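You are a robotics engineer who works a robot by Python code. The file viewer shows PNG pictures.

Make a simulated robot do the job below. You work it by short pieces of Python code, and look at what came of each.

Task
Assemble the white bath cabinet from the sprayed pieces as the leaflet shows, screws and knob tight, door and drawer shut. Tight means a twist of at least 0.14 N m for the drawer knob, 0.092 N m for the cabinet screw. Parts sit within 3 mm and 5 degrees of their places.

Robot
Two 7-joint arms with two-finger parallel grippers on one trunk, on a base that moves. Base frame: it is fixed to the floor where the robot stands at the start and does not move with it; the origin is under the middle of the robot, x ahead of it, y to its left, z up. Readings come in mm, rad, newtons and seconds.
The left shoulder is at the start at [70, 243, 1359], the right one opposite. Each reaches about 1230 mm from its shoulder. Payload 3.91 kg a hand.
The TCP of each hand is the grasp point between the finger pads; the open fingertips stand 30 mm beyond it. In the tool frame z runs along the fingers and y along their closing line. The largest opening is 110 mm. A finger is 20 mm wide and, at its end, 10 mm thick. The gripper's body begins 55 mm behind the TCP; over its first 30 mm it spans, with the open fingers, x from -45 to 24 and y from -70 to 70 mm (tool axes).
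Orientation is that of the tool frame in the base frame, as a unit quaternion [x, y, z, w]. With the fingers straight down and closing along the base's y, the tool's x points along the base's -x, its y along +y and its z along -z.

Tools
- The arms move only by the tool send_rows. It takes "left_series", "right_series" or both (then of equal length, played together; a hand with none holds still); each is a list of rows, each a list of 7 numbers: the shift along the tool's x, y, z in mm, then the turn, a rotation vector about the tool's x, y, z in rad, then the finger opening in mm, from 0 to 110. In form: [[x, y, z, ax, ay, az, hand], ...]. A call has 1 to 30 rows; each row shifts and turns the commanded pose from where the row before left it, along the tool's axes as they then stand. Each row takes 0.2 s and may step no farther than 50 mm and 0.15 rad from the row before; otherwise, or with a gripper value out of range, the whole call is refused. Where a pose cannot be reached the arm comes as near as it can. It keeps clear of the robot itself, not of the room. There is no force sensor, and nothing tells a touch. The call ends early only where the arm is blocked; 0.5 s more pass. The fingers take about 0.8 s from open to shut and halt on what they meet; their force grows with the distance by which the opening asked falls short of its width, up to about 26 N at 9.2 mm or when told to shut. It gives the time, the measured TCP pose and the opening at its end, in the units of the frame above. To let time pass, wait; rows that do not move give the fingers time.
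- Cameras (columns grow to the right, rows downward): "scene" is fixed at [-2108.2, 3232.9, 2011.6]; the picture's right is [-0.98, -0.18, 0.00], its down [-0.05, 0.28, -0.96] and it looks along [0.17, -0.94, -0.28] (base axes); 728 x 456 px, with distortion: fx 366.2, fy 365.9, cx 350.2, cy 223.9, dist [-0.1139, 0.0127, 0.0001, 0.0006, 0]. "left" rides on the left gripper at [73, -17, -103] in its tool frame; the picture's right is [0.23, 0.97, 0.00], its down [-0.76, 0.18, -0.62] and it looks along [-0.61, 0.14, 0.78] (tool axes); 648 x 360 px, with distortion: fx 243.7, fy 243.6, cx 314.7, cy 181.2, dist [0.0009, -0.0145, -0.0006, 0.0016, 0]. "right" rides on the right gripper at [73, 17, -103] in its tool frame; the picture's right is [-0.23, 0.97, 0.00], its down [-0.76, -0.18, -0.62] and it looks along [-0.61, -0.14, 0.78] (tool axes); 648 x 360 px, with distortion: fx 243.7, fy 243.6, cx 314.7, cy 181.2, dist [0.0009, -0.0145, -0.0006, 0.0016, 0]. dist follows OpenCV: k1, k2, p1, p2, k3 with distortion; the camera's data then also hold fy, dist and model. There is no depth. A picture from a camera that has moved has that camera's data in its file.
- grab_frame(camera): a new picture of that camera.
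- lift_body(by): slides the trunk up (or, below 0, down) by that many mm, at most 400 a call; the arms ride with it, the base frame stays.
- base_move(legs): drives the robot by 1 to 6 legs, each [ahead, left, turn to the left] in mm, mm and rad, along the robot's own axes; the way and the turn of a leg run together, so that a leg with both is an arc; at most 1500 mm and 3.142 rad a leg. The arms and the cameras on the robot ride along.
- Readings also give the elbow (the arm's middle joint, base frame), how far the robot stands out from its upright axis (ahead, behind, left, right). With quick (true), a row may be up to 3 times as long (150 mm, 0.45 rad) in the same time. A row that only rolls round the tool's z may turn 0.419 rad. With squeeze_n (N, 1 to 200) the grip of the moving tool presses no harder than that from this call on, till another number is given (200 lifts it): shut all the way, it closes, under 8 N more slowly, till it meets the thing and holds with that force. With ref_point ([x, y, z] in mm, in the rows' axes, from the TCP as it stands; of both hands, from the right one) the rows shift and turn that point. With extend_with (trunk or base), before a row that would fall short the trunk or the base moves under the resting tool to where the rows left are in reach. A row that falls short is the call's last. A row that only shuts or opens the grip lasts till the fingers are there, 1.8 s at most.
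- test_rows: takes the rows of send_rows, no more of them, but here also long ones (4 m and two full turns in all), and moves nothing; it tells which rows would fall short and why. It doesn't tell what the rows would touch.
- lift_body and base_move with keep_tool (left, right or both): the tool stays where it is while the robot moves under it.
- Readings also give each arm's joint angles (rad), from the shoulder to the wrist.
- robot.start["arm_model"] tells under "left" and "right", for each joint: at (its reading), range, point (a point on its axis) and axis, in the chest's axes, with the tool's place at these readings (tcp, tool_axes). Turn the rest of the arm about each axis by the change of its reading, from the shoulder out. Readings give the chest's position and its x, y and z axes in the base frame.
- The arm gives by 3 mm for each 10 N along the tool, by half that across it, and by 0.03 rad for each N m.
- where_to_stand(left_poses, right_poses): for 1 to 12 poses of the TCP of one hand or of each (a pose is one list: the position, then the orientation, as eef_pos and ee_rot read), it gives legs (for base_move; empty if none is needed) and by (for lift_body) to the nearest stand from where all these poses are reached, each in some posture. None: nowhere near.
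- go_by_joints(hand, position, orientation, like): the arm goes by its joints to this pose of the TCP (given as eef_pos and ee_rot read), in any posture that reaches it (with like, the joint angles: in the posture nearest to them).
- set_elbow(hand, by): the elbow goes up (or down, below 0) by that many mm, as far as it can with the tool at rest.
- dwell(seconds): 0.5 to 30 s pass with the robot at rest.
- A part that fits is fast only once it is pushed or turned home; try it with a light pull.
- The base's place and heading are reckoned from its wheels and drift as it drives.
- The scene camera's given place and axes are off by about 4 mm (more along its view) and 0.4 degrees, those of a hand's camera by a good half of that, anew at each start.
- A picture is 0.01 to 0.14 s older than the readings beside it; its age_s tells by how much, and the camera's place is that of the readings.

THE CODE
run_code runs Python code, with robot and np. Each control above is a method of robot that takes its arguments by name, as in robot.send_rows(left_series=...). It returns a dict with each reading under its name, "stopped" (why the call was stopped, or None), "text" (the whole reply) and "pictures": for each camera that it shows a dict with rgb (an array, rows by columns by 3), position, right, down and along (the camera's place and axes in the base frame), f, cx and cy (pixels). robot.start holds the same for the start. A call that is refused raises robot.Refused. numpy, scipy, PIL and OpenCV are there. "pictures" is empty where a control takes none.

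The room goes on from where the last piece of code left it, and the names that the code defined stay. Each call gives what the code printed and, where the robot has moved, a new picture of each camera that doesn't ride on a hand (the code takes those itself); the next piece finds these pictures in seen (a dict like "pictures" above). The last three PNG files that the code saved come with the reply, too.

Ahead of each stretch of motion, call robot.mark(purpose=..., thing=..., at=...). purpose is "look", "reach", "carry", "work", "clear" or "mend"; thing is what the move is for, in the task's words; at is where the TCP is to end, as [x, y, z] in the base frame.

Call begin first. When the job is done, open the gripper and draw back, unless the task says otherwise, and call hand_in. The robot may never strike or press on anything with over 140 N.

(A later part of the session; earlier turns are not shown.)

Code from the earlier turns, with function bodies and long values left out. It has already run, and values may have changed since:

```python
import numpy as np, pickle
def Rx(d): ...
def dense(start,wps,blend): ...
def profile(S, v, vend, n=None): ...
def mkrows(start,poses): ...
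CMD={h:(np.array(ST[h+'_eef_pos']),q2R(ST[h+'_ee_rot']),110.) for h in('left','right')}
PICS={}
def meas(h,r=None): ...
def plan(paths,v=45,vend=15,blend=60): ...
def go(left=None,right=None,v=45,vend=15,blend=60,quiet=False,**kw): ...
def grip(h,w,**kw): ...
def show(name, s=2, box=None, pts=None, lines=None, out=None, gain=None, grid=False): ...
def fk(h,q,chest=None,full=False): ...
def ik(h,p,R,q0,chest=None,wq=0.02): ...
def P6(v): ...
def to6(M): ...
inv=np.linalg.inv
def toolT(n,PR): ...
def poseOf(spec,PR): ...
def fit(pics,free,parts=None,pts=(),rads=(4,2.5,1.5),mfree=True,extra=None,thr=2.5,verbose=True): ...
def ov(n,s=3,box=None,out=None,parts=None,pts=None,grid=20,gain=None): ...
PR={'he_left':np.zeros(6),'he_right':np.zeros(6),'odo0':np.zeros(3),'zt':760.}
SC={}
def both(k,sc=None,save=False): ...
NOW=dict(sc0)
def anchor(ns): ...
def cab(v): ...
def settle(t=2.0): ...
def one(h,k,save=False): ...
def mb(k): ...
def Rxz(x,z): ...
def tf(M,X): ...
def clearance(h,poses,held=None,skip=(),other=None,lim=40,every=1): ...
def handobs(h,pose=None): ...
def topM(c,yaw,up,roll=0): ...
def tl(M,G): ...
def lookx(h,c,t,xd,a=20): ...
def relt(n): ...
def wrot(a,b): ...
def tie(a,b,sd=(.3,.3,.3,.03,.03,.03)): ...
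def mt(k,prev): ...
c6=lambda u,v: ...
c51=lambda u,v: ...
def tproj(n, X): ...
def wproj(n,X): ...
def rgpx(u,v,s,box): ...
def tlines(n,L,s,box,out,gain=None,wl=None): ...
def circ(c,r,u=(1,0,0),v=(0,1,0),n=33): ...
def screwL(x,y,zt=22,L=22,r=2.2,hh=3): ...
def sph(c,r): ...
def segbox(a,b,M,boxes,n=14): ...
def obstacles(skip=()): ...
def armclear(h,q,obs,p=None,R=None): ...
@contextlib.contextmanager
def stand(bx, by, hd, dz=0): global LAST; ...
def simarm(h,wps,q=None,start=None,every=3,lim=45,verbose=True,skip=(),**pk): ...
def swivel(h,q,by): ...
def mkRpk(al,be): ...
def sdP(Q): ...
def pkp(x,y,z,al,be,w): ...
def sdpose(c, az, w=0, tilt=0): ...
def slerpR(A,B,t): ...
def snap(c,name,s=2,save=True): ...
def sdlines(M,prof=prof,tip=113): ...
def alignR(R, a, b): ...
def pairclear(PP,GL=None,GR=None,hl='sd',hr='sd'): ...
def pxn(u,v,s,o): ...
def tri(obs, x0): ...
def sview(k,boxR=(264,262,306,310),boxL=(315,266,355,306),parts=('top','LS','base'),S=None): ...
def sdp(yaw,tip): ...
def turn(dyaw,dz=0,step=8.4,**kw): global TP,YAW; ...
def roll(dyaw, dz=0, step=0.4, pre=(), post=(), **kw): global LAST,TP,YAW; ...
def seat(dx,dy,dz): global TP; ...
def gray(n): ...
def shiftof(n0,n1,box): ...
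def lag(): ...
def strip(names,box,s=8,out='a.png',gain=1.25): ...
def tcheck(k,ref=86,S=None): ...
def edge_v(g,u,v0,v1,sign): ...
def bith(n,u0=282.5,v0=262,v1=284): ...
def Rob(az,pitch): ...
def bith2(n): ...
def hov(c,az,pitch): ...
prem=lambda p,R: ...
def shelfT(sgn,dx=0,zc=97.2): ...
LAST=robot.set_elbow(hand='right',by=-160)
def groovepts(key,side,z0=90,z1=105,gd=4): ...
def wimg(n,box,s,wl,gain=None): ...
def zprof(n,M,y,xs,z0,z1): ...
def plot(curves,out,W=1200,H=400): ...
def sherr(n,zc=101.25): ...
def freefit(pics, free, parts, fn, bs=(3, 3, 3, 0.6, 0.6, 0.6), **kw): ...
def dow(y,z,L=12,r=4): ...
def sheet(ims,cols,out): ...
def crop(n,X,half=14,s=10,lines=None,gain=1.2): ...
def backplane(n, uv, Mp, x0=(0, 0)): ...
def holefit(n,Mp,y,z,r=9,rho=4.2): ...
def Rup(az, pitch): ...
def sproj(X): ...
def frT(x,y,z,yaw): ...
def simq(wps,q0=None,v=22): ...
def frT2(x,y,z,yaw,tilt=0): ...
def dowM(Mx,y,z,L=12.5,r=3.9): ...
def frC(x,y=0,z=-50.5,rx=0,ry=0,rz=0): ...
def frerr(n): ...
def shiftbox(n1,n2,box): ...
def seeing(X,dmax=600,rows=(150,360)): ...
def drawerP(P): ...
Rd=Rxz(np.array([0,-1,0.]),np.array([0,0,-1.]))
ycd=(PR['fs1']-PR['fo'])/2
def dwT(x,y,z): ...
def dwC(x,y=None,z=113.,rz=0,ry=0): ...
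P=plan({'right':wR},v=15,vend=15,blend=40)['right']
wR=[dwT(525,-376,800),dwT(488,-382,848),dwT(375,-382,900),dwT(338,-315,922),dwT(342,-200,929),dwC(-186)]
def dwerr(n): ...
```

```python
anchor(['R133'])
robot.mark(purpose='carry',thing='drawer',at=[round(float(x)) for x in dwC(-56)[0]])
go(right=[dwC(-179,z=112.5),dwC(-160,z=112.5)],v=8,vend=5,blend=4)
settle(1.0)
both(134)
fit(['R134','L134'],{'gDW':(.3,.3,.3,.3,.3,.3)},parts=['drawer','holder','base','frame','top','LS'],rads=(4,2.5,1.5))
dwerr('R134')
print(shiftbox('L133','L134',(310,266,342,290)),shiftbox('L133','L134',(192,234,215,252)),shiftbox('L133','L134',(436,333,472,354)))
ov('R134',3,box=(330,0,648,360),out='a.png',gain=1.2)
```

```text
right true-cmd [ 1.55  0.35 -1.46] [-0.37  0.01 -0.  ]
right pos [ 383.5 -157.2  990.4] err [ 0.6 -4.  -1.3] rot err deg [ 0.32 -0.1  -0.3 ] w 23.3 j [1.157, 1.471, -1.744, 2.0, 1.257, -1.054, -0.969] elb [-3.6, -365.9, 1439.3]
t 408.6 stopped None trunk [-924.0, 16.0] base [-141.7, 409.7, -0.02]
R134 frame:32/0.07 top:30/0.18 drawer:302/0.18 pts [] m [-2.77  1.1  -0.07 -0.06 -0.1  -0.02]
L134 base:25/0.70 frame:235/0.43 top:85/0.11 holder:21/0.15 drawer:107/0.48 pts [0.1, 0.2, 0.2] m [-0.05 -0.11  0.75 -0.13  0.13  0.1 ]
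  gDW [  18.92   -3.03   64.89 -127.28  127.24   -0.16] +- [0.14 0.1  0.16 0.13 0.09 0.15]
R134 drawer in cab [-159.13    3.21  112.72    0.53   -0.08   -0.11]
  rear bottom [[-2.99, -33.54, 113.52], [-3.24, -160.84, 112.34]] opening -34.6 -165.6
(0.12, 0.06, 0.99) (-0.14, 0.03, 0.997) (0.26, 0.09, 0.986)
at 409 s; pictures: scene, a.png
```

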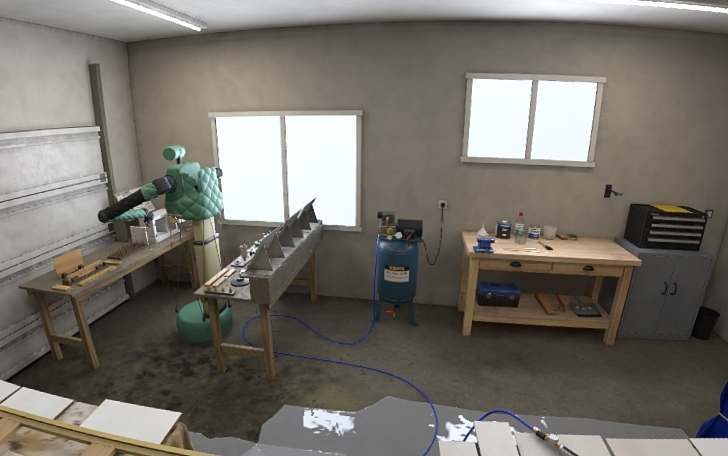

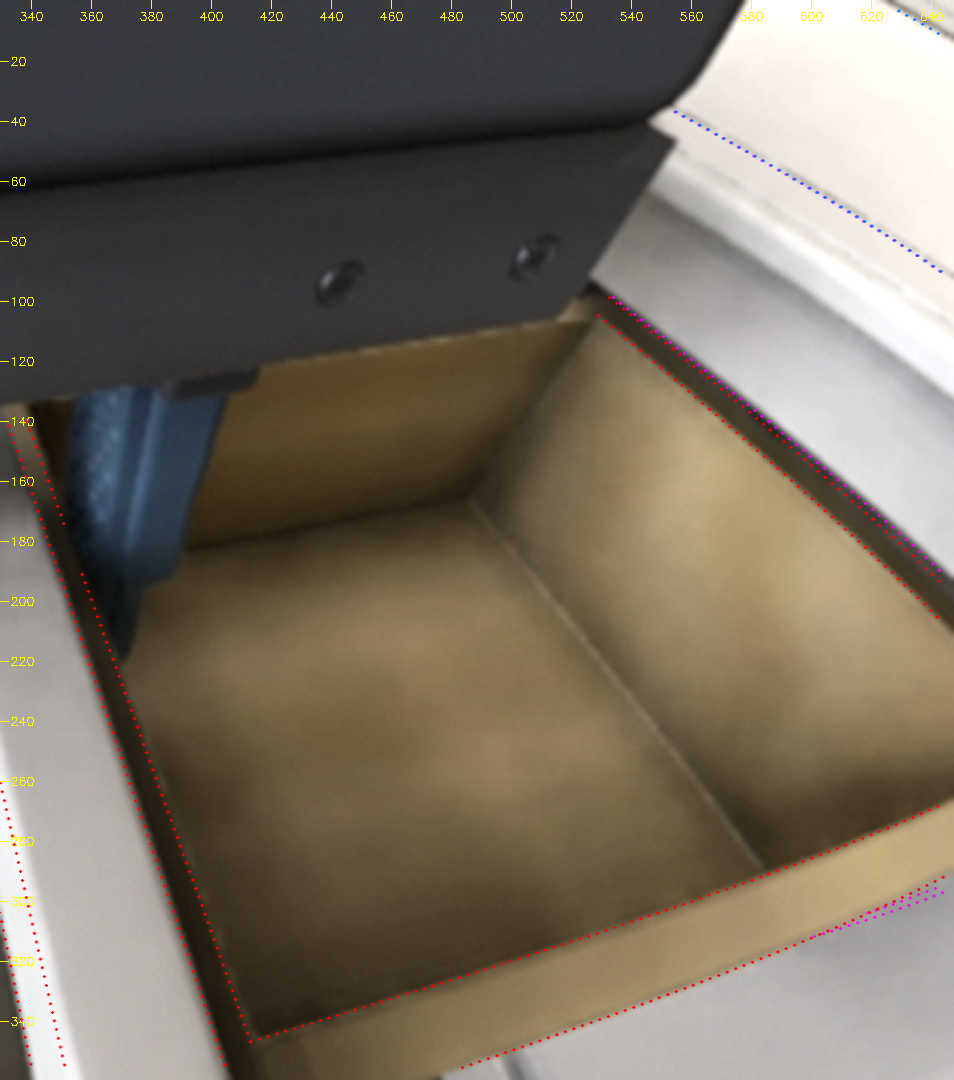

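```python
robot.mark(purpose='carry',thing='drawer',at=[round(float(x)) for x in dwC(-53)[0]])
go(right=[dwC(-80,z=112),dwC(-54,z=109.5)],v=20,vend=4,blend=10)
settle(1.0)
both(135)
fit(['R135','L135'],{'gDW':(.3,.3,.3,.3,.3,.3)},parts=['drawer','holder','base','frame','top','LS'],rads=(4,2.5,1.5))
dwerr('R135')
ov('R135',2,out='a.png',gain=1.1); ov('L135',6,box=(180,180,340,300),out='b.png')
```

```text
right pos [ 491.2 -157.2  989.6] err [ 2.2 -3.8  1.2] rot err deg [ 0.33 -0.28 -0.29] w 23.4 j [1.306, 1.311, -1.824, 1.806, 1.358, -1.086, -1.025] elb [80.3, -346.4, 1423.8]
t 410.6 stopped None trunk [-924.0, 16.0] base [-141.7, 409.8, -0.02]
R135 frame:124/0.21 top:81/0.21 drawer:166/0.20 pts [] m [-1.76  2.74 -1.5  -0.18 -0.03  0.2 ]
L135 base:27/0.72 frame:243/0.44 top:84/0.13 holder:20/0.13 drawer:60/0.32 pts [0.1, 0.2, 0.1] m [-0.05 -0.13  0.51 -0.15  0.12  0.12]
  gDW [  18.72   -3.13   65.   -127.38  127.13   -0.34] +- [0.17 0.1  0.22 0.16 0.12 0.19]
R135 drawer in cab [-53.15   2.43 110.66   0.3   -0.02  -0.34]
  rear bottom [[103.23, -34.94, 111.03], [102.48, -162.23, 110.36]] opening -34.6 -165.6
at 411 s; pictures: scene, a.png, b.png
```

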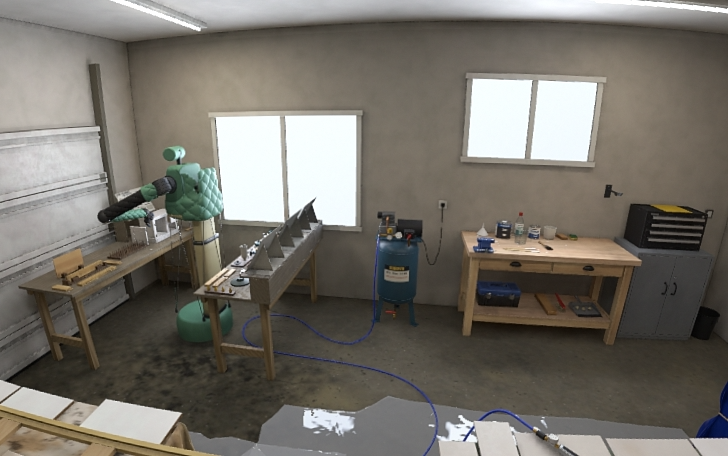

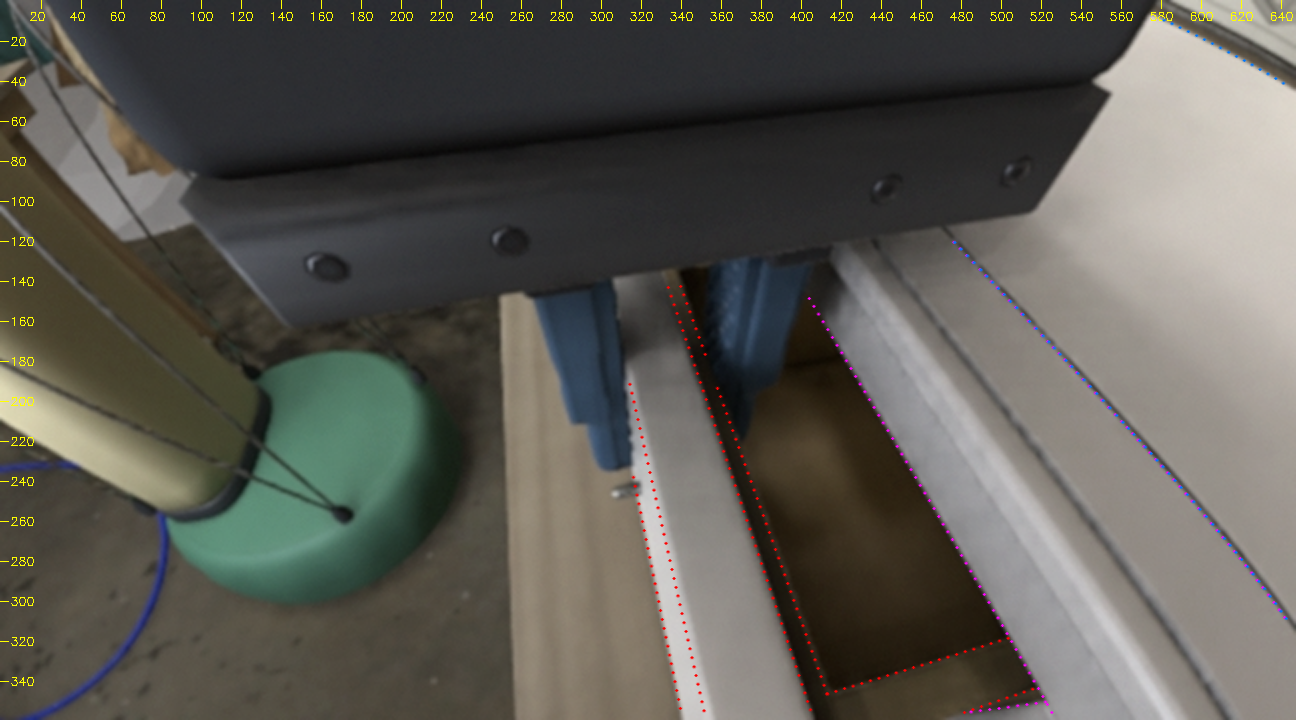

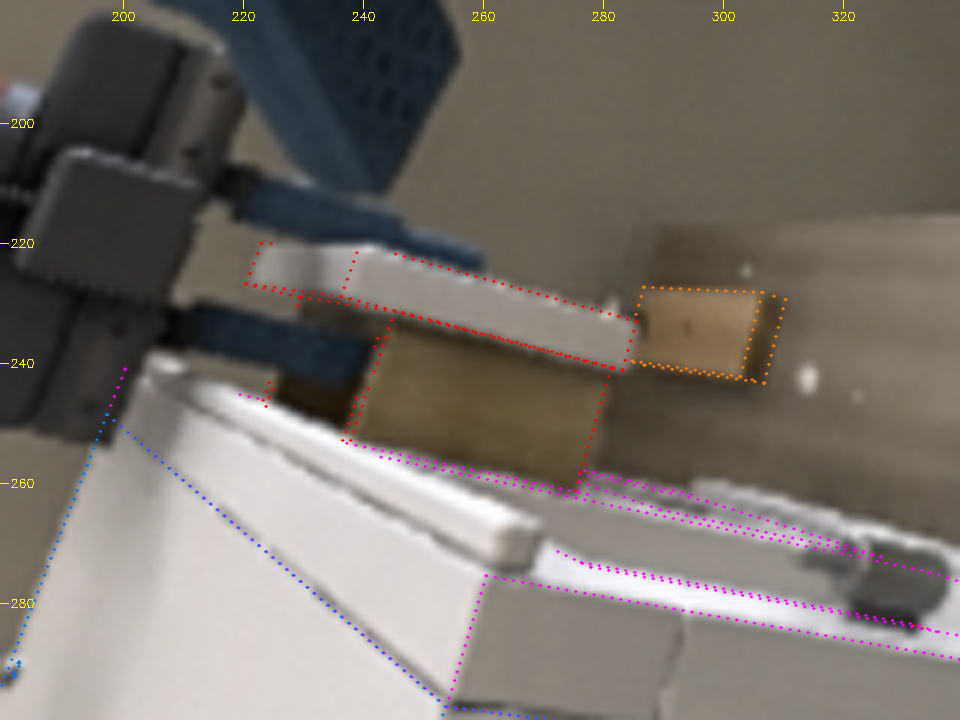

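```python
anchor(['R135'])
p,R,w=CMD['right']
Cc=cab([0,0,0,0,0,0])
def cp(x,y,z): return tf(Cc,np.array([[x,y,z]],float))[0]
pc_=tf(inv(Cc),p[None])[0]; print(pc_)
robot.mark(purpose='carry',thing='drawer',at=[round(float(x)) for x in p])
go(right=[(p+[0,0,-1.5],R,0)],v=2,vend=2,quiet=True)
grip('right',30)
NOW['drawer']=('on','base0','cDW'); PR['cDW']=np.array([-53.,ycd+1,108.5,0,0,0])
robot.mark(purpose='work',thing='drawer',at=[round(float(x)) for x in cp(-46,ycd,188)])
Rdc=Cc[:3,:3]@Rd
wps=[(cp(pc_[0]-1.5,pc_[1],200),R,30),(cp(pc_[0]-3,pc_[1]-2,232),Rdc,30),(cp(-75,ycd+8,236),Rdc,15),(cp(-93,ycd+2,228),Rdc,0),(cp(-93,ycd,190),Rdc,0),(cp(-80,ycd,188),Rdc,0),(cp(-47,ycd,188),Rdc,0)]
P=plan({'right':wps},v=20,vend=4,blend=10)['right']
print([np.round(tf(inv(Cc),x[0][None])[0]).tolist()+[round(float(x[2]))] for x in P])
clearance('right',P,lim=12)
```

```text
right true-cmd [0.72 2.   1.32] [ 0.22 -0.09 -0.25]
[-56.371 -79.069 175.685]
right pos [ 491.6 -156.6  986.4] err [ 1.9 -5.2 -1.8] rot err deg [-0.05  0.31  0.12] w 30.2 j [1.304, 1.307, -1.822, 1.803, 1.361, -1.091, -1.028] elb [86.9, -344.1, 1420.6]
t 412.6 stopped None trunk [-924.0, 16.0] base [-141.7, 409.7, -0.02]
[[-57.0, -79.0, 182.0, 30], [-58.0, -79.0, 197.0, 30], [-59.0, -80.0, 215.0, 30], [-63.0, -84.0, 232.0, 26], [-79.0, -93.0, 234.0, 12], [-92.0, -98.0, 223.0, 1], [-93.0, -99.0, 204.0, 0], [-86.0, -100.0, 189.0, 0], [-68.0, -100.0, 188.0, 0], [-57.0, -100.0, 188.0, 0], [-51.0, -100.0, 188.0, 0], [-47.0, -100.0, 188.0, 0]]
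right 12 {('fingers', 'frame'): (np.float64(4.6), 0), ('fingers', 'drawer'): (np.float64(-7.1), 8)}
at 413 s; pictures: scene
```

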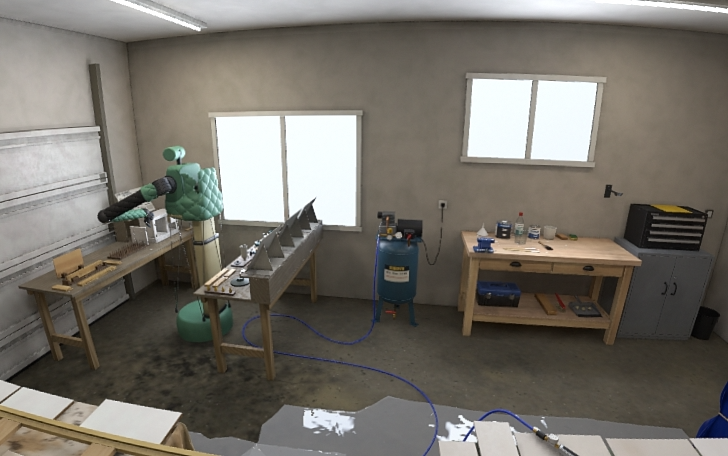

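```python
one('left',136)
print(shiftbox('L135','L136',(262,222,292,246)))
wps=[(cp(pc_[0]-1.5,pc_[1],200),R,30),(cp(pc_[0]-3,pc_[1]-2,236),Rdc,30),(cp(-75,ycd+8,240),Rdc,24),(cp(-96,ycd+2,230),Rdc,0),(cp(-96,ycd,190),Rdc,0),(cp(-80,ycd,188),Rdc,0),(cp(-47,ycd,188),Rdc,0)]
s=shiftbox('L135','L136',(262,222,292,246))
if abs(s[0])<3 and abs(s[1])<2:
    go(right=wps,v=20,vend=4,blend=10)
    settle(1.0)
    both(137)
    PR['cDW'][0]=-17
    ov('R137',2,out='a.png',gain=1.1); ov('L137',6,box=(180,180,340,300),out='b.png')
```

```text
(0.45, -0.08, 0.988)
right pos [ 500.  -178.2 1002.5] err [ 1.  -5.8  0.4] rot err deg [ 0.16  0.08 -0.11] w 0.0 j [1.326, 1.321, -1.817, 1.775, 1.395, -1.108, -1.082] elb [79.0, -349.1, 1428.0]
t 415.8 stopped None trunk [-924.0, 16.0] base [-141.7, 409.8, -0.02]
at 416 s; pictures: scene, a.png, b.png
```

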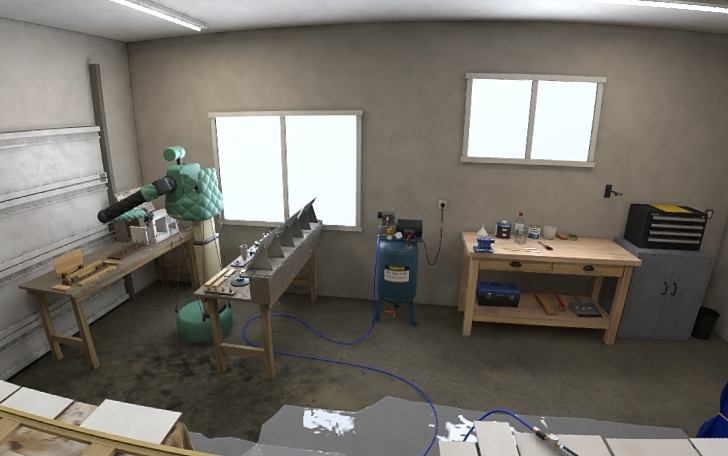

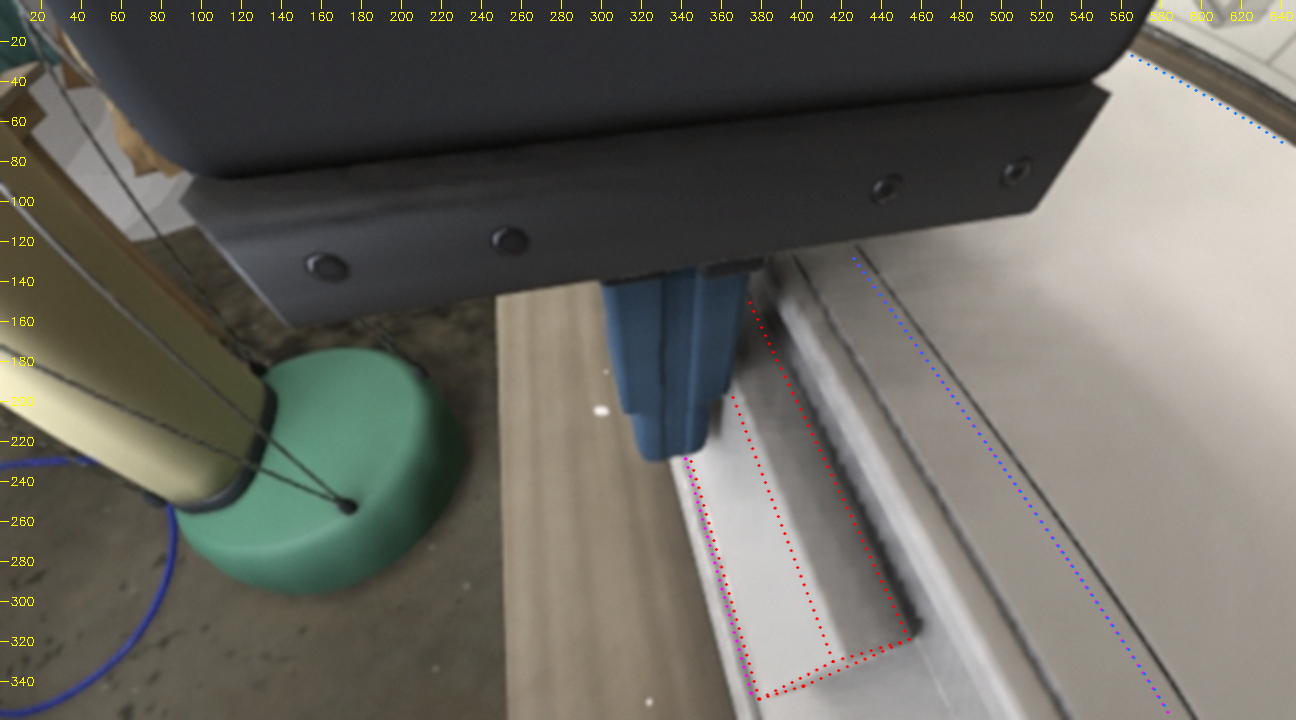

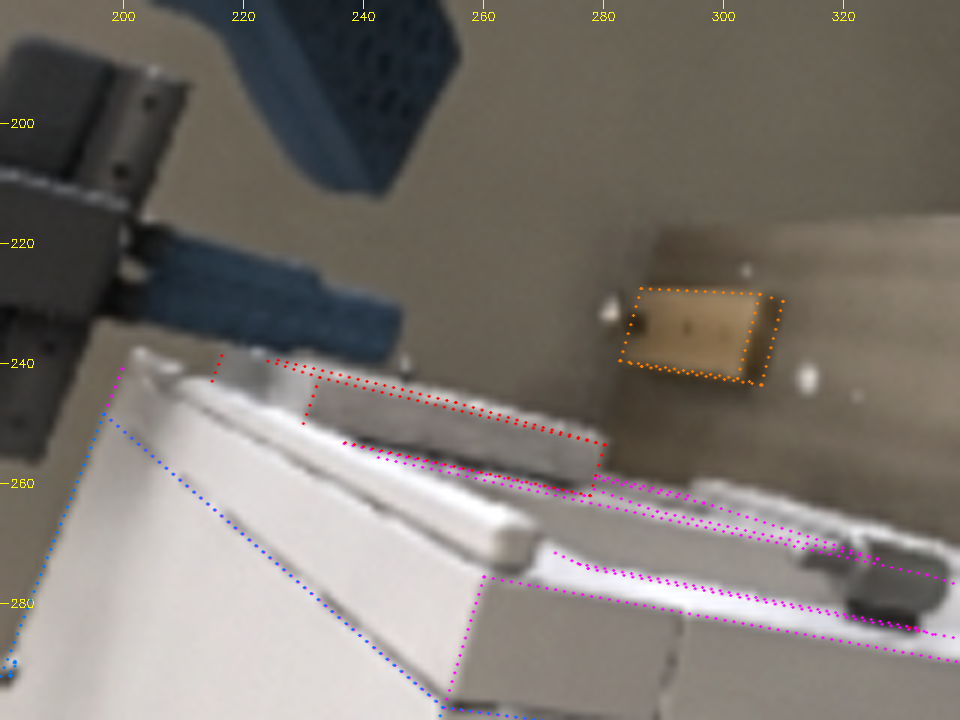

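```python
fit(['R137','L137'],{'cDW':(2,1.5,1.5,.3,.5,.8)},parts=['drawer','holder','base','frame','top','LS'],rads=(6,4,2.5,1.5))
ov('R137',6,box=(340,200,520,360),out='a.png',gain=1.1); show('L137',12,box=(215,230,295,275),out='b.png')
```

```text
R137 frame:100/0.14 top:93/0.09 drawer:121/0.27 pts [] m [-0.71  1.74  0.4  -0.06 -0.09  0.16]
L137 base:27/0.69 frame:247/0.38 top:85/0.13 holder:23/0.15 drawer:38/0.34 pts [0.1, 0.1, 0.1] m [-0.01 -0.09  0.56 -0.15  0.11  0.1 ]
  cDW [-19.46 -98.98 109.27  -0.02   1.9   -0.36] +- [0.17 0.91 0.46 0.13 0.12 0.12]
at 416 s; pictures: a.png, b.png
```

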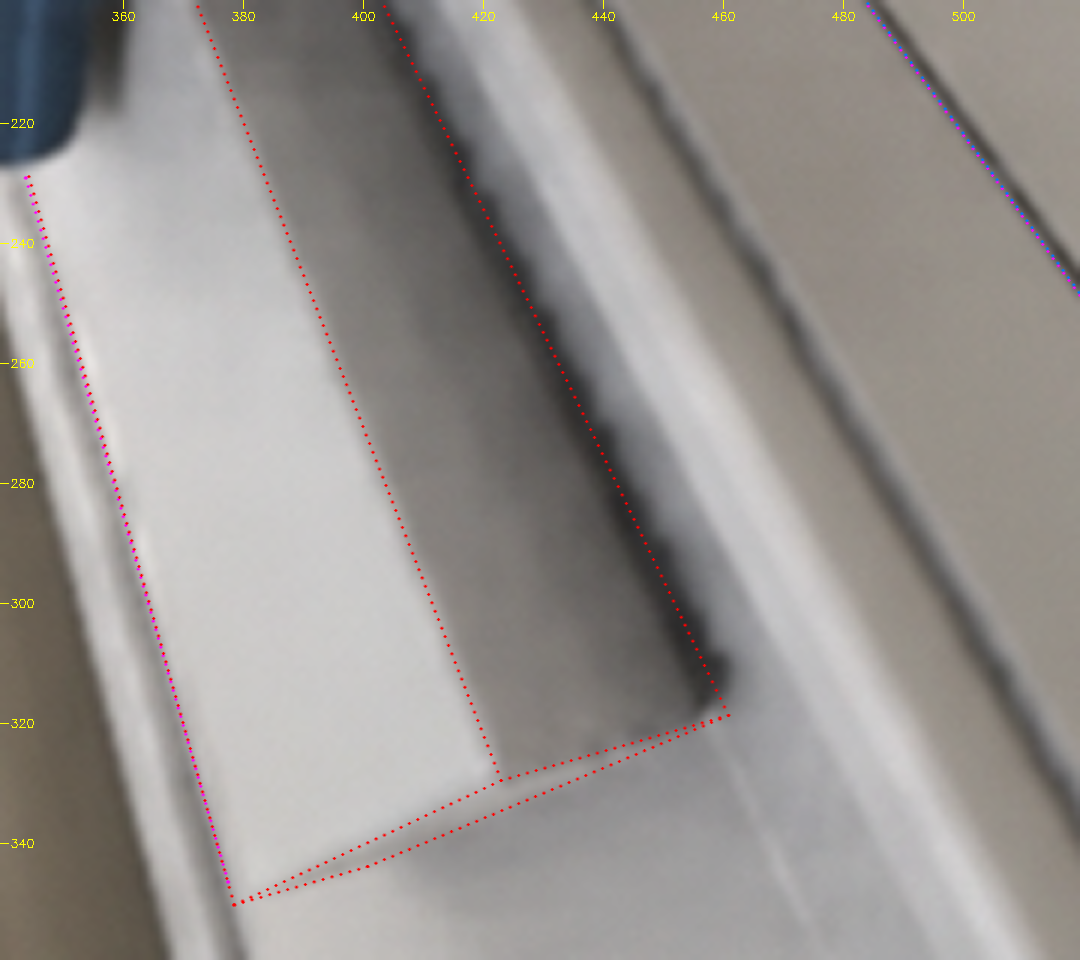

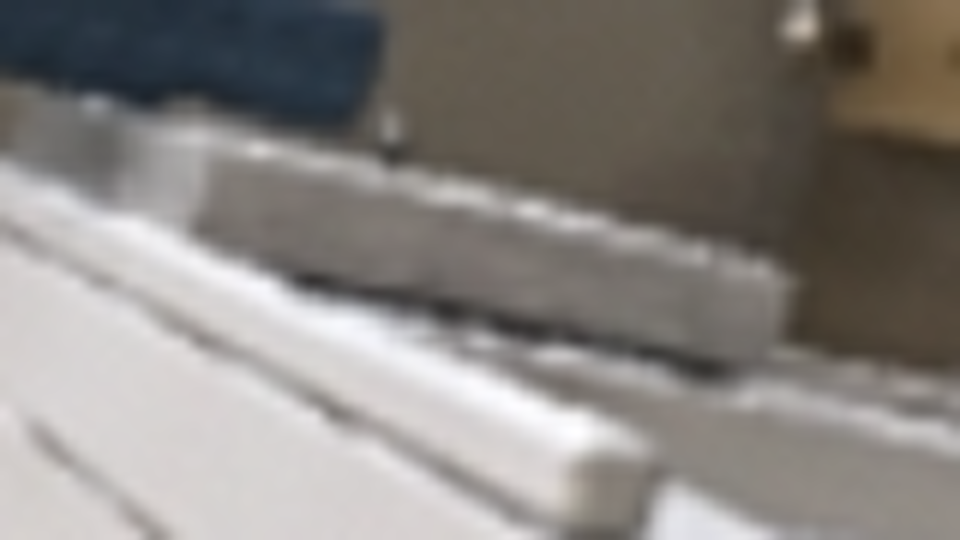

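```python
p,R,w=CMD['right']
m0=meas('right')[0]
go(right=[(p+[3.2,0,0],R,0)],v=3,vend=2)
settle(1.0)
both(138)
print(meas('right')[0]-m0)
PR['cDW']=np.array([-16.8,-99.5,108.6,0,0,0])
fit(['R138','L138'],{'cDW':(1.5,1.5,1.,.1,.2,.5)},parts=['drawer','holder','base','frame','top','LS'],rads=(6,4,2.5,1.5))
show('R138',6,box=(340,200,520,360),out='a.png',gain=1.1); show('L138',12,box=(215,230,295,275),out='b.png')
```

```text
right pos [ 502.  -177.5 1003.6] err [-0.2 -5.1  1.5] rot err deg [ 0.16  0.08 -0.11] w 0.0 j [1.326, 1.318, -1.815, 1.77, 1.396, -1.11, -1.084] elb [82.1, -347.3, 1424.9]
t 416.4 stopped None trunk [-924.0, 16.0] base [-141.7, 409.8, -0.02]
[2.  0.7 1.1]
R138 frame:100/0.20 top:92/0.10 drawer:77/0.44 pts [0.4, 0.3] m [ 0.02  0.92 -0.73 -0.07  0.04  0.09]
L138 base:27/0.77 frame:247/0.39 top:85/0.11 holder:22/0.12 drawer:36/0.42 pts [0.1, 0.1, 0.2] m [-0.02 -0.08  0.61 -0.14  0.13  0.07]
  cDW [ -16.72 -100.87  109.1    -0.      0.41    0.54] +- [0.2  0.37 0.38 0.08 0.13 0.12]
at 416 s; pictures: scene, a.png, b.png
```

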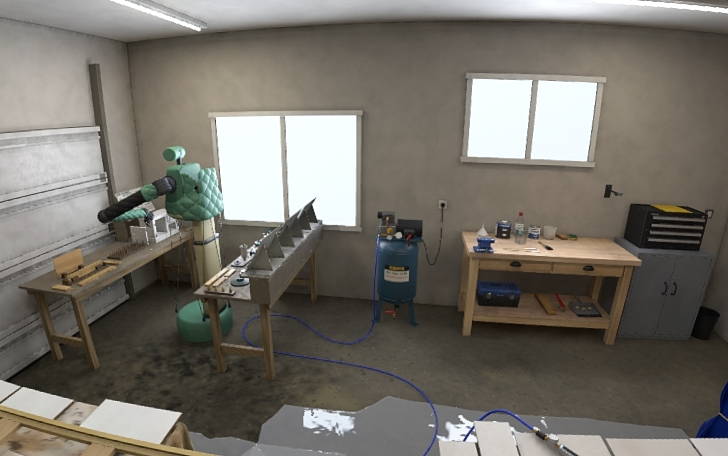

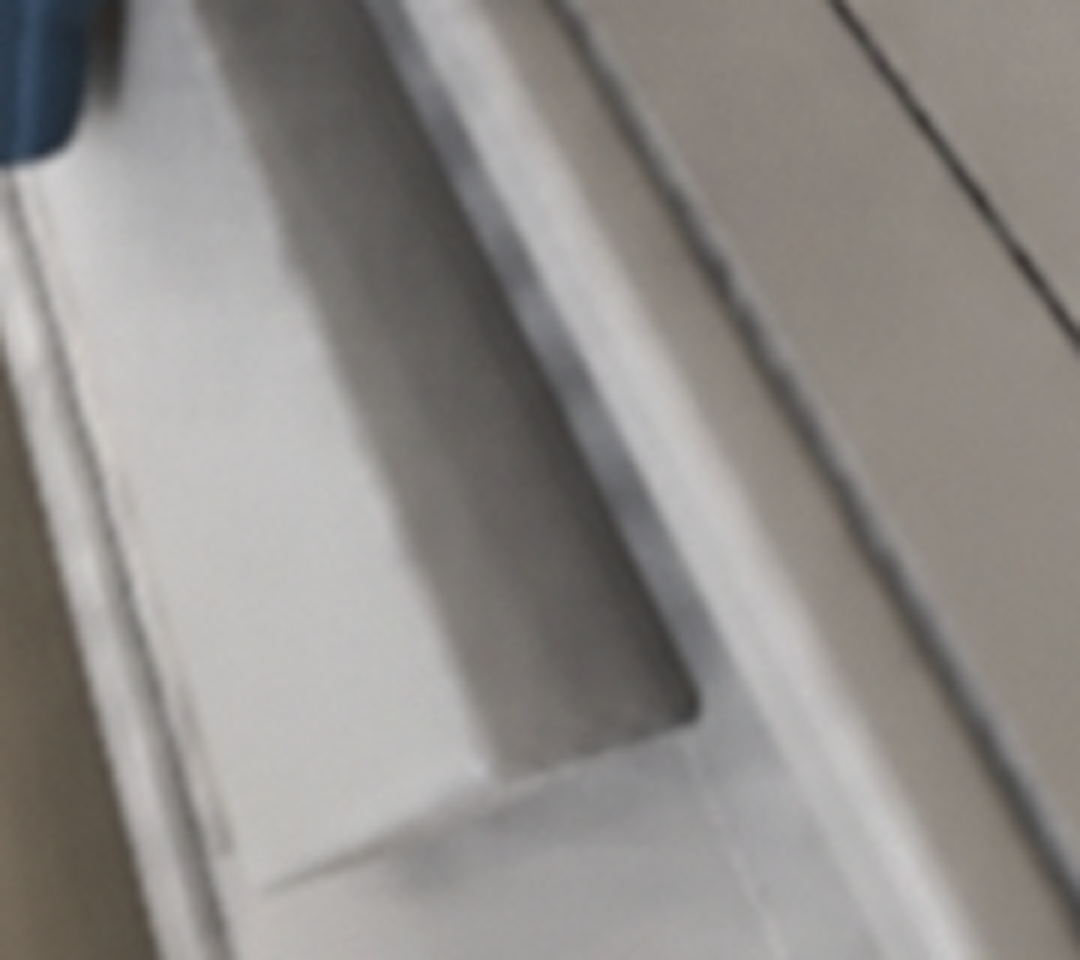

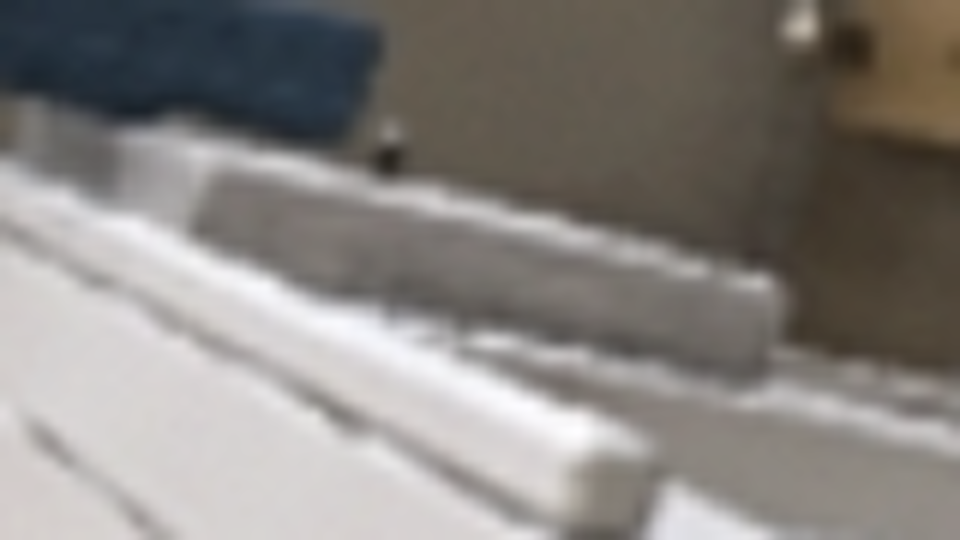

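```python
K0=np.array([457.2,-438.7,0])
def kl(c,prof,ax=(0,0,1)):
    return [np.array(circ(c+np.array([0,0,z]),r,(1,0,0),(0,1,0),49)) for z,r in prof]
prof=[(798,11),(794,14),(774.5,6.5)]
ims=[crop(n,[457.2,-438.7,790],half=32,s=6,gain=1.4) for n in ['R61','R52','R51']]
ims+=[crop(n,[457.2,-438.7,790],half=32,s=6,gain=1.4,lines=kl(K0,prof)) for n in ['R61','R52','R51']]
sheet(ims,3,'a.png')
sd_=seeing([[716,205,921]],dmax=450,rows=(130,360)); print(sd_[:14])
ims=[crop(n,[716,208,921],half=28,s=5,gain=1.2) for n,_,_ in sd_[:12]]
sheet(ims,4,'b.png')
```

```text
[('L17', 266, [559, 89, 1102]), ('L13', 267, [558, 90, 1103]), ('L16', 267, [556, 88, 1101]), ('L14', 268, [556, 87, 1102]), ('L10', 270, [558, 93, 1109]), ('L11', 271, [559, 88, 1109]), ('L15', 271, [556, 90, 1107]), ('L12', 273, [557, 90, 1112]), ('L9', 304, [563, 420, 1074]), ('R19', 305, [560, 347, 1142]), ('R64', 307, [553, 126, 1169]), ('R63', 309, [553, 126, 1171]), ('R62', 318, [552, 126, 1182]), ('L0', 325, [596, 322, 1200])]
at 416 s; pictures: a.png, b.png
```

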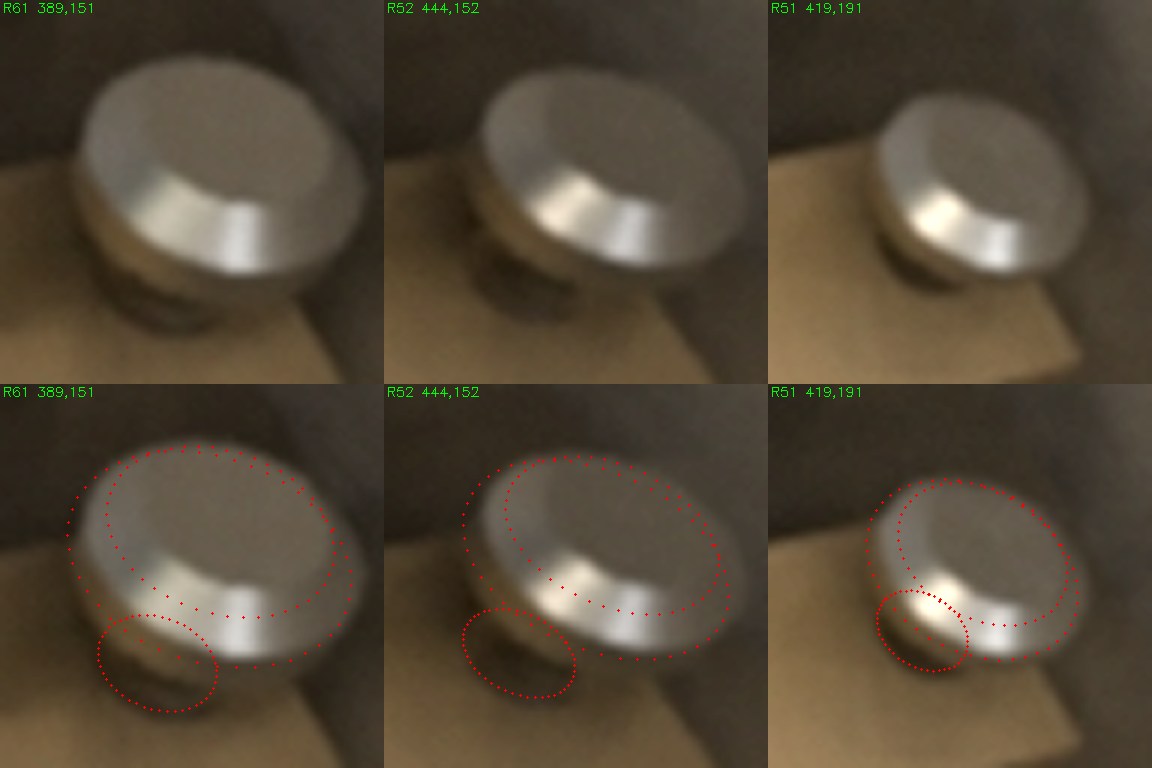

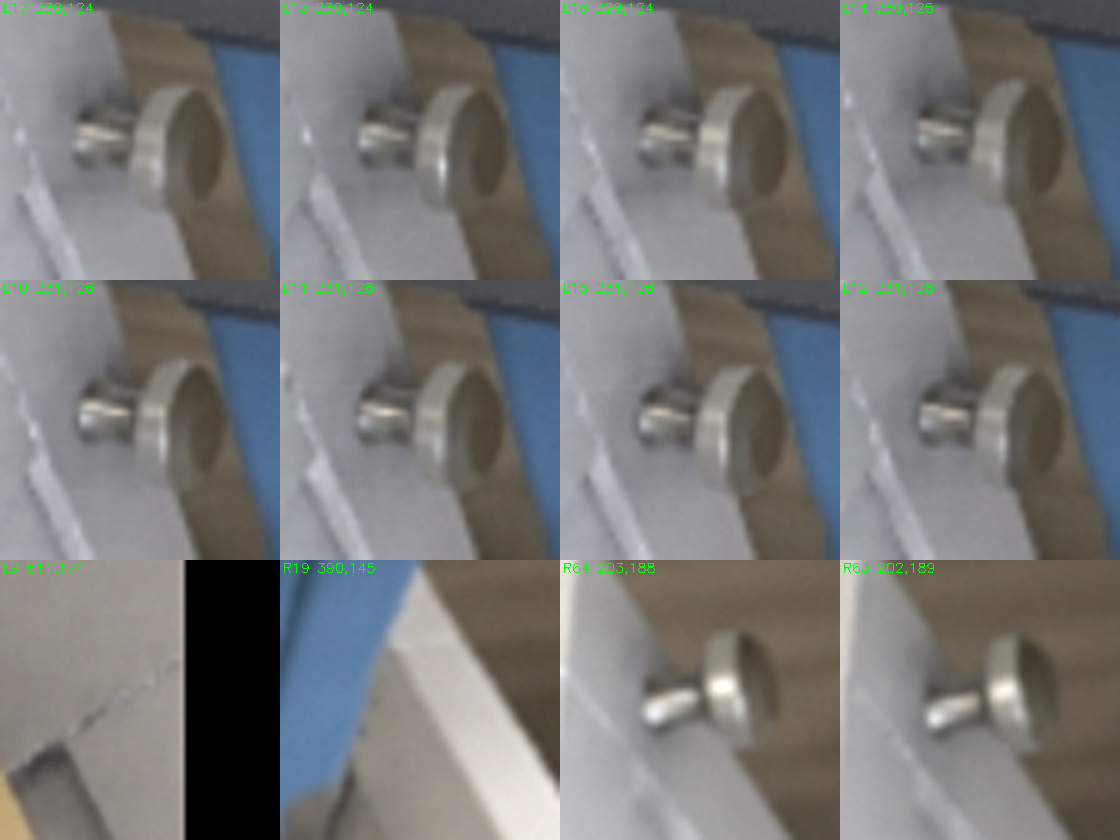

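```python
def toolLinesW(n,L):
    Tt=toolT(n,PR); return [tf(Tt,np.array(l,float)) for l in L]
def seg(a,b,n=30): return [np.array(a)+(np.array(b)-np.array(a))*t for t in np.linspace(0,1,n)]
L=[seg((x,0,-55),(x,0,-320),54) for x in (-45,0,45)]+[seg((-60,0,z),(60,0,z),25) for z in (-100,-200,-250)]
ims=[crop('L125',tf(toolT('R125',PR),np.array([[0,0,-150]]))[0],half=50,s=6,gain=2.0,lines=toolLinesW('R125',L))]
L2=[seg((0,y,-55),(0,y,-320),54) for y in (-50,0,50)]+[seg((0,-60,z),(0,60,z),25) for z in (-100,-200,-250)]
ims+=[crop('L131',tf(toolT('R131',PR),np.array([[0,0,-170]]))[0],half=50,s=6,gain=2.0,lines=toolLinesW('R131',L2))]
sheet(ims,2,'a.png')
print({k:np.round(v,1) for k,v in robot.start['arm_model']['right'].items() if k in('point','tcp')})
# wall/floor line
Mz=np.eye(4); Mz[:3,:3]=np.array([[0,1,0],[0,0,1],[1,0,0]],float)
ims=[]
cand=[]
for n in PICS:
    if n[0] in 'LR' and n[1:].isdigit():
        for x in (0,200,400):
            X=np.array([[x,-500,0.]]); c=np.array(PICS[n]['position'])
            if (X[0]-c)@np.array(PICS[n]['along'])<0.5*np.linalg.norm(X[0]-c): continue
            uv=np.array(wproj(n,X))[0]
            t=(761-c[2])/(0-c[2]); hit=c+t*(X[0]-c)
            if 20<uv[0]<630 and 250<uv[1]<350 and hit[0]<385: cand.append((n,x,int(c[1])))
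print(cand)
```

```text
{'point': array([[  57. , -160.2,    0.8],
       [  57. , -246.8,    0.5],
       [ 184. , -182. ,   77.9],
       [ 503.1,  -54.7,  241.3],
       [ 611.7, -155.3,  170.7],
       [ 773.9, -392.1,  -10.5],
       [ 774.9, -391.9,  -65.5]]), 'tcp': array([ 777.4, -391.2, -200.4])}
[('R60', 400, -364), ('L77', 0, 177), ('L87', 0, 170), ('L113', 0, 872), ('L121', 0, 870), ('L122', 0, 873), ('L123', 0, 872), ('L124', 0, 872)]
at 416 s; pictures: a.png
```

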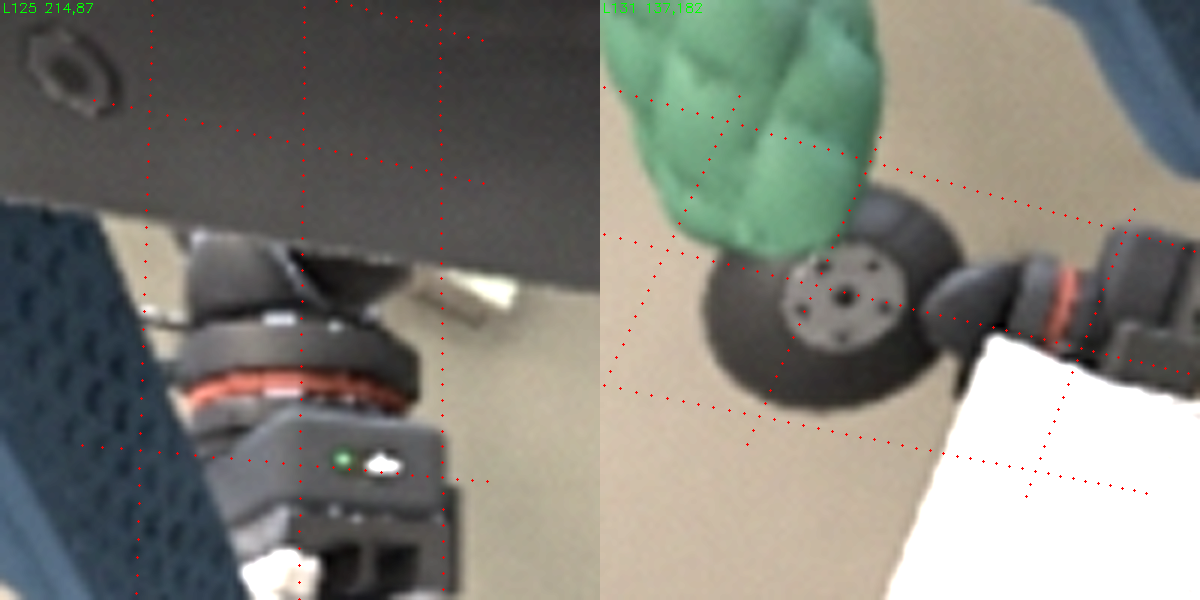

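```python
Rk=Rx(1.5)@Rxz(np.array([0,1.,0]),np.array([0,0,-1.])); print(Rk[:,2])
if Rk[1,2]>0: Rk=Rx(-1.5)@Rxz(np.array([0,1.,0]),np.array([0,0,-1.]))
print(Rk[:,2])
p,R,w=CMD['right']
qn=np.array(LAST['right_joint angles'])
def ik1(p_,R_,q):
    for i in range(3):
        r=ik('right',p_,R_,q); q=r[0] if isinstance(r,tuple) else r
    return q
pA=p+np.array([-70,-20,10]); qA=ik1(pA,R,qn); print('qA',qA.round(2))
pB=np.array([445,-385,935.])
qB=ik1(pB,Rk,np.array([1.45,1.2,-2.3,1.4,-1.2,0.75,-1.7])); print('qB',qB.round(2))
f=fk('right',qB); print(type(f),len(f))
def jpath(q0,q1,n=14):
    P=[]
    for t in np.linspace(0,1,n):
        q=q0+(q1-q0)*t; f=fk('right',q); P.append((f[0],f[1],40))
    return P
for a in jpath(qA,qB): print(np.round(a[0]),np.round(a[1][:,2],2),np.round(a[1][:,0],2))
clearance('right',jpath(qA,qB,30),lim=80)
pK=np.array([457.2,-438.7+0.5,811.])
qK,P=simarm('right',[(pK+[0,8,60],Rk,45),(pK,Rk,45)],q=qB,start=(pB,Rk,45),every=2)
Rs=Rxz(np.array([0,1.,0]),np.array([1.,0,0]))
pS=np.array([440,-172.7,964.5])
qS=ik1(pS,Rs,np.array([1.2,1.3,-2.2,1.9,-1.1,-1.1,-2.0])); print('qS',qS.round(2))
qC=ik1(np.array([440,-405,900.]),Rk,qK); print('qC',qC.round(2))
for a in jpath(qC,qS,10): print(np.round(a[0]),np.round(a[1][:,2],2),np.round(a[1][:,0],2))
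clearance('right',jpath(qC,qS,30),lim=80)
```

```text
[ 0.     0.026 -1.   ]
[ 0.    -0.026 -1.   ]
qA [ 1.32  1.42 -1.83  1.88  1.36 -1.11 -1.08]
qB [ 1.6   1.34 -2.33  1.45 -1.5   0.86 -1.5 ]
<class 'tuple'> 2
[ 432. -192. 1012.] [-0. -0. -1.] [-0. -1.  0.]
[ 475. -225. 1008.] [ 0.21 -0.11 -0.97] [ 0.11 -0.98  0.13]
[ 514. -250. 1013.] [ 0.4  -0.17 -0.9 ] [ 0.23 -0.93  0.28]
[ 549. -266. 1023.] [ 0.57 -0.18 -0.8 ] [ 0.34 -0.83  0.43]
[ 575. -272. 1034.] [ 0.7  -0.14 -0.7 ] [ 0.44 -0.69  0.58]
[ 593. -269. 1042.] [ 0.78 -0.05 -0.62] [ 0.52 -0.49  0.7 ]
[ 601. -262. 1044.] [ 0.82  0.06 -0.58] [ 0.57 -0.26  0.78]
[ 598. -253. 1038.] [ 0.8   0.18 -0.57] [ 0.59 -0.01  0.81]
[ 586. -248. 1024.] [ 0.73  0.28 -0.62] [0.56 0.25 0.78]
[ 566. -252. 1004.] [ 0.62  0.35 -0.7 ] [0.51 0.5  0.7 ]
[ 539. -266.  981.] [ 0.48  0.35 -0.8 ] [0.42 0.71 0.56]
[ 509. -294.  958.] [ 0.32  0.29 -0.9 ] [0.3  0.87 0.39]
[ 476. -334.  942.] [ 0.16  0.16 -0.97] [0.15 0.97 0.18]
[ 445. -385.  935.] [ 0.   -0.03 -1.  ] [-0.    1.   -0.03]
right 30 {('body', 'wall'): (np.float64(67.2), 29), ('body', 'RS'): (np.float64(28.1), 16), ('body', 'frame'): (np.float64(-0.9), 17), ('body', 'top'): (np.float64(14.7), 16), ('body', 'drawer'): (np.float64(17.5), 18), ('fingers', 'RS'): (np.float64(-7.4), 6), ('fingers', 'frame'): (np.float64(-7.8), 4), ('fingers', 'shelf'): (np.float64(28.9), 22), ('fingers', 'top'): (np.float64(-8.8), 8), ('fingers', 'drawer'): (np.float64(-7.2), 22), ('fingers', 'back'): (np.float64(70.0), 13)}
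0 [ 447. -393.  924.] [ 1.57  1.33 -2.33  1.41 -1.47  0.83 -1.53] 0.0 [  74. -359. 1446.]
2 [ 456. -426.  873.] [ 1.43  1.24 -2.3   1.24 -1.32  0.75 -1.66] 0.0 [ 113. -344. 1420.]
4 [ 457. -437.  822.] [ 1.3   1.17 -2.27  1.12 -1.21  0.69 -1.76] 0.0 [ 141. -327. 1386.]
5 [ 457. -438.  811.] [ 1.28  1.15 -2.26  1.09 -1.18  0.68 -1.78] 0.0 [ 146. -323. 1377.]
right n 6 ikerr 0.0 margin 0.24 arm clear {'wall': (14, 5)}
qS [ 1.15  1.33 -2.25  1.84 -1.23 -1.19 -2.06]
qC [ 1.48  1.32 -2.26  1.37 -1.45  0.8  -1.56]
[ 440. -405.  900.] [ 0.   -0.03 -1.  ] [-0.    1.   -0.03]
[ 458. -368.  881.] [ 0.18  0.03 -0.98] [-0.07  1.    0.02]
[ 473. -331.  871.] [ 0.35  0.09 -0.93] [-0.13  0.99  0.05]
[ 484. -295.  869.] [ 0.51  0.15 -0.85] [-0.18  0.98  0.06]
[ 491. -262.  874.] [ 0.65  0.19 -0.74] [-0.21  0.98  0.06]
[ 492. -233.  884.] [ 0.77  0.2  -0.61] [-0.22  0.97  0.05]
[ 488. -210.  900.] [ 0.87  0.19 -0.46] [-0.2   0.98  0.03]
[ 478. -192.  920.] [ 0.94  0.15 -0.3 ] [-0.16  0.99  0.02]
[ 462. -180.  942.] [ 0.98  0.09 -0.15] [-0.09  1.    0.  ]
[ 440. -173.  965.] [ 1. -0. -0.] [-0.  1.  0.]
right 30 {('fingers', 'shelf'): (np.float64(14.0), 18), ('fingers', 'frame'): (np.float64(-6.1), 14), ('fingers', 'top'): (np.float64(67.5), 26), ('fingers', 'drawer'): (np.float64(-4.9), 21), ('fingers', 'RS'): (np.float64(9.7), 15), ('body', 'drawer'): (np.float64(20.4), 12), ('fingers', 'base'): (np.float64(49.7), 11), ('body', 'frame'): (np.float64(27.6), 9), ('body', 'RS'): (np.float64(46.1), 10), ('body', 'top'): (np.float64(62.5), 8), ('body', 'shelf'): (np.float64(57.5), 10), ('fingers', 'table'): (np.float64(65.6), 10), ('fingers', 'holder'): (np.float64(52.5), 9), ('body', 'wall'): (np.float64(47.2), 0)}
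at 416 s; pictures: none, as the robot has not moved
```

```python
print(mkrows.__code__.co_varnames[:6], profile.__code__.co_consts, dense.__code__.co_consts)
try:
    r=robot.test_rows(right_series=[[20,20,-5,0,0,0.4,0]]); print(r['text'][:600]); print(r.keys())
except Exception as e: print('refused',e)
```

```text
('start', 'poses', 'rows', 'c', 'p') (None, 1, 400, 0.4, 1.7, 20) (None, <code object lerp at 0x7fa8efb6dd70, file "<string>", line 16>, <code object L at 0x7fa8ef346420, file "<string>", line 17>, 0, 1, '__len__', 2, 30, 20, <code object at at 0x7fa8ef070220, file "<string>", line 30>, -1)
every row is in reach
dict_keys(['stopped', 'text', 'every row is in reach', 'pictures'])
at 416 s; pictures: scene
```

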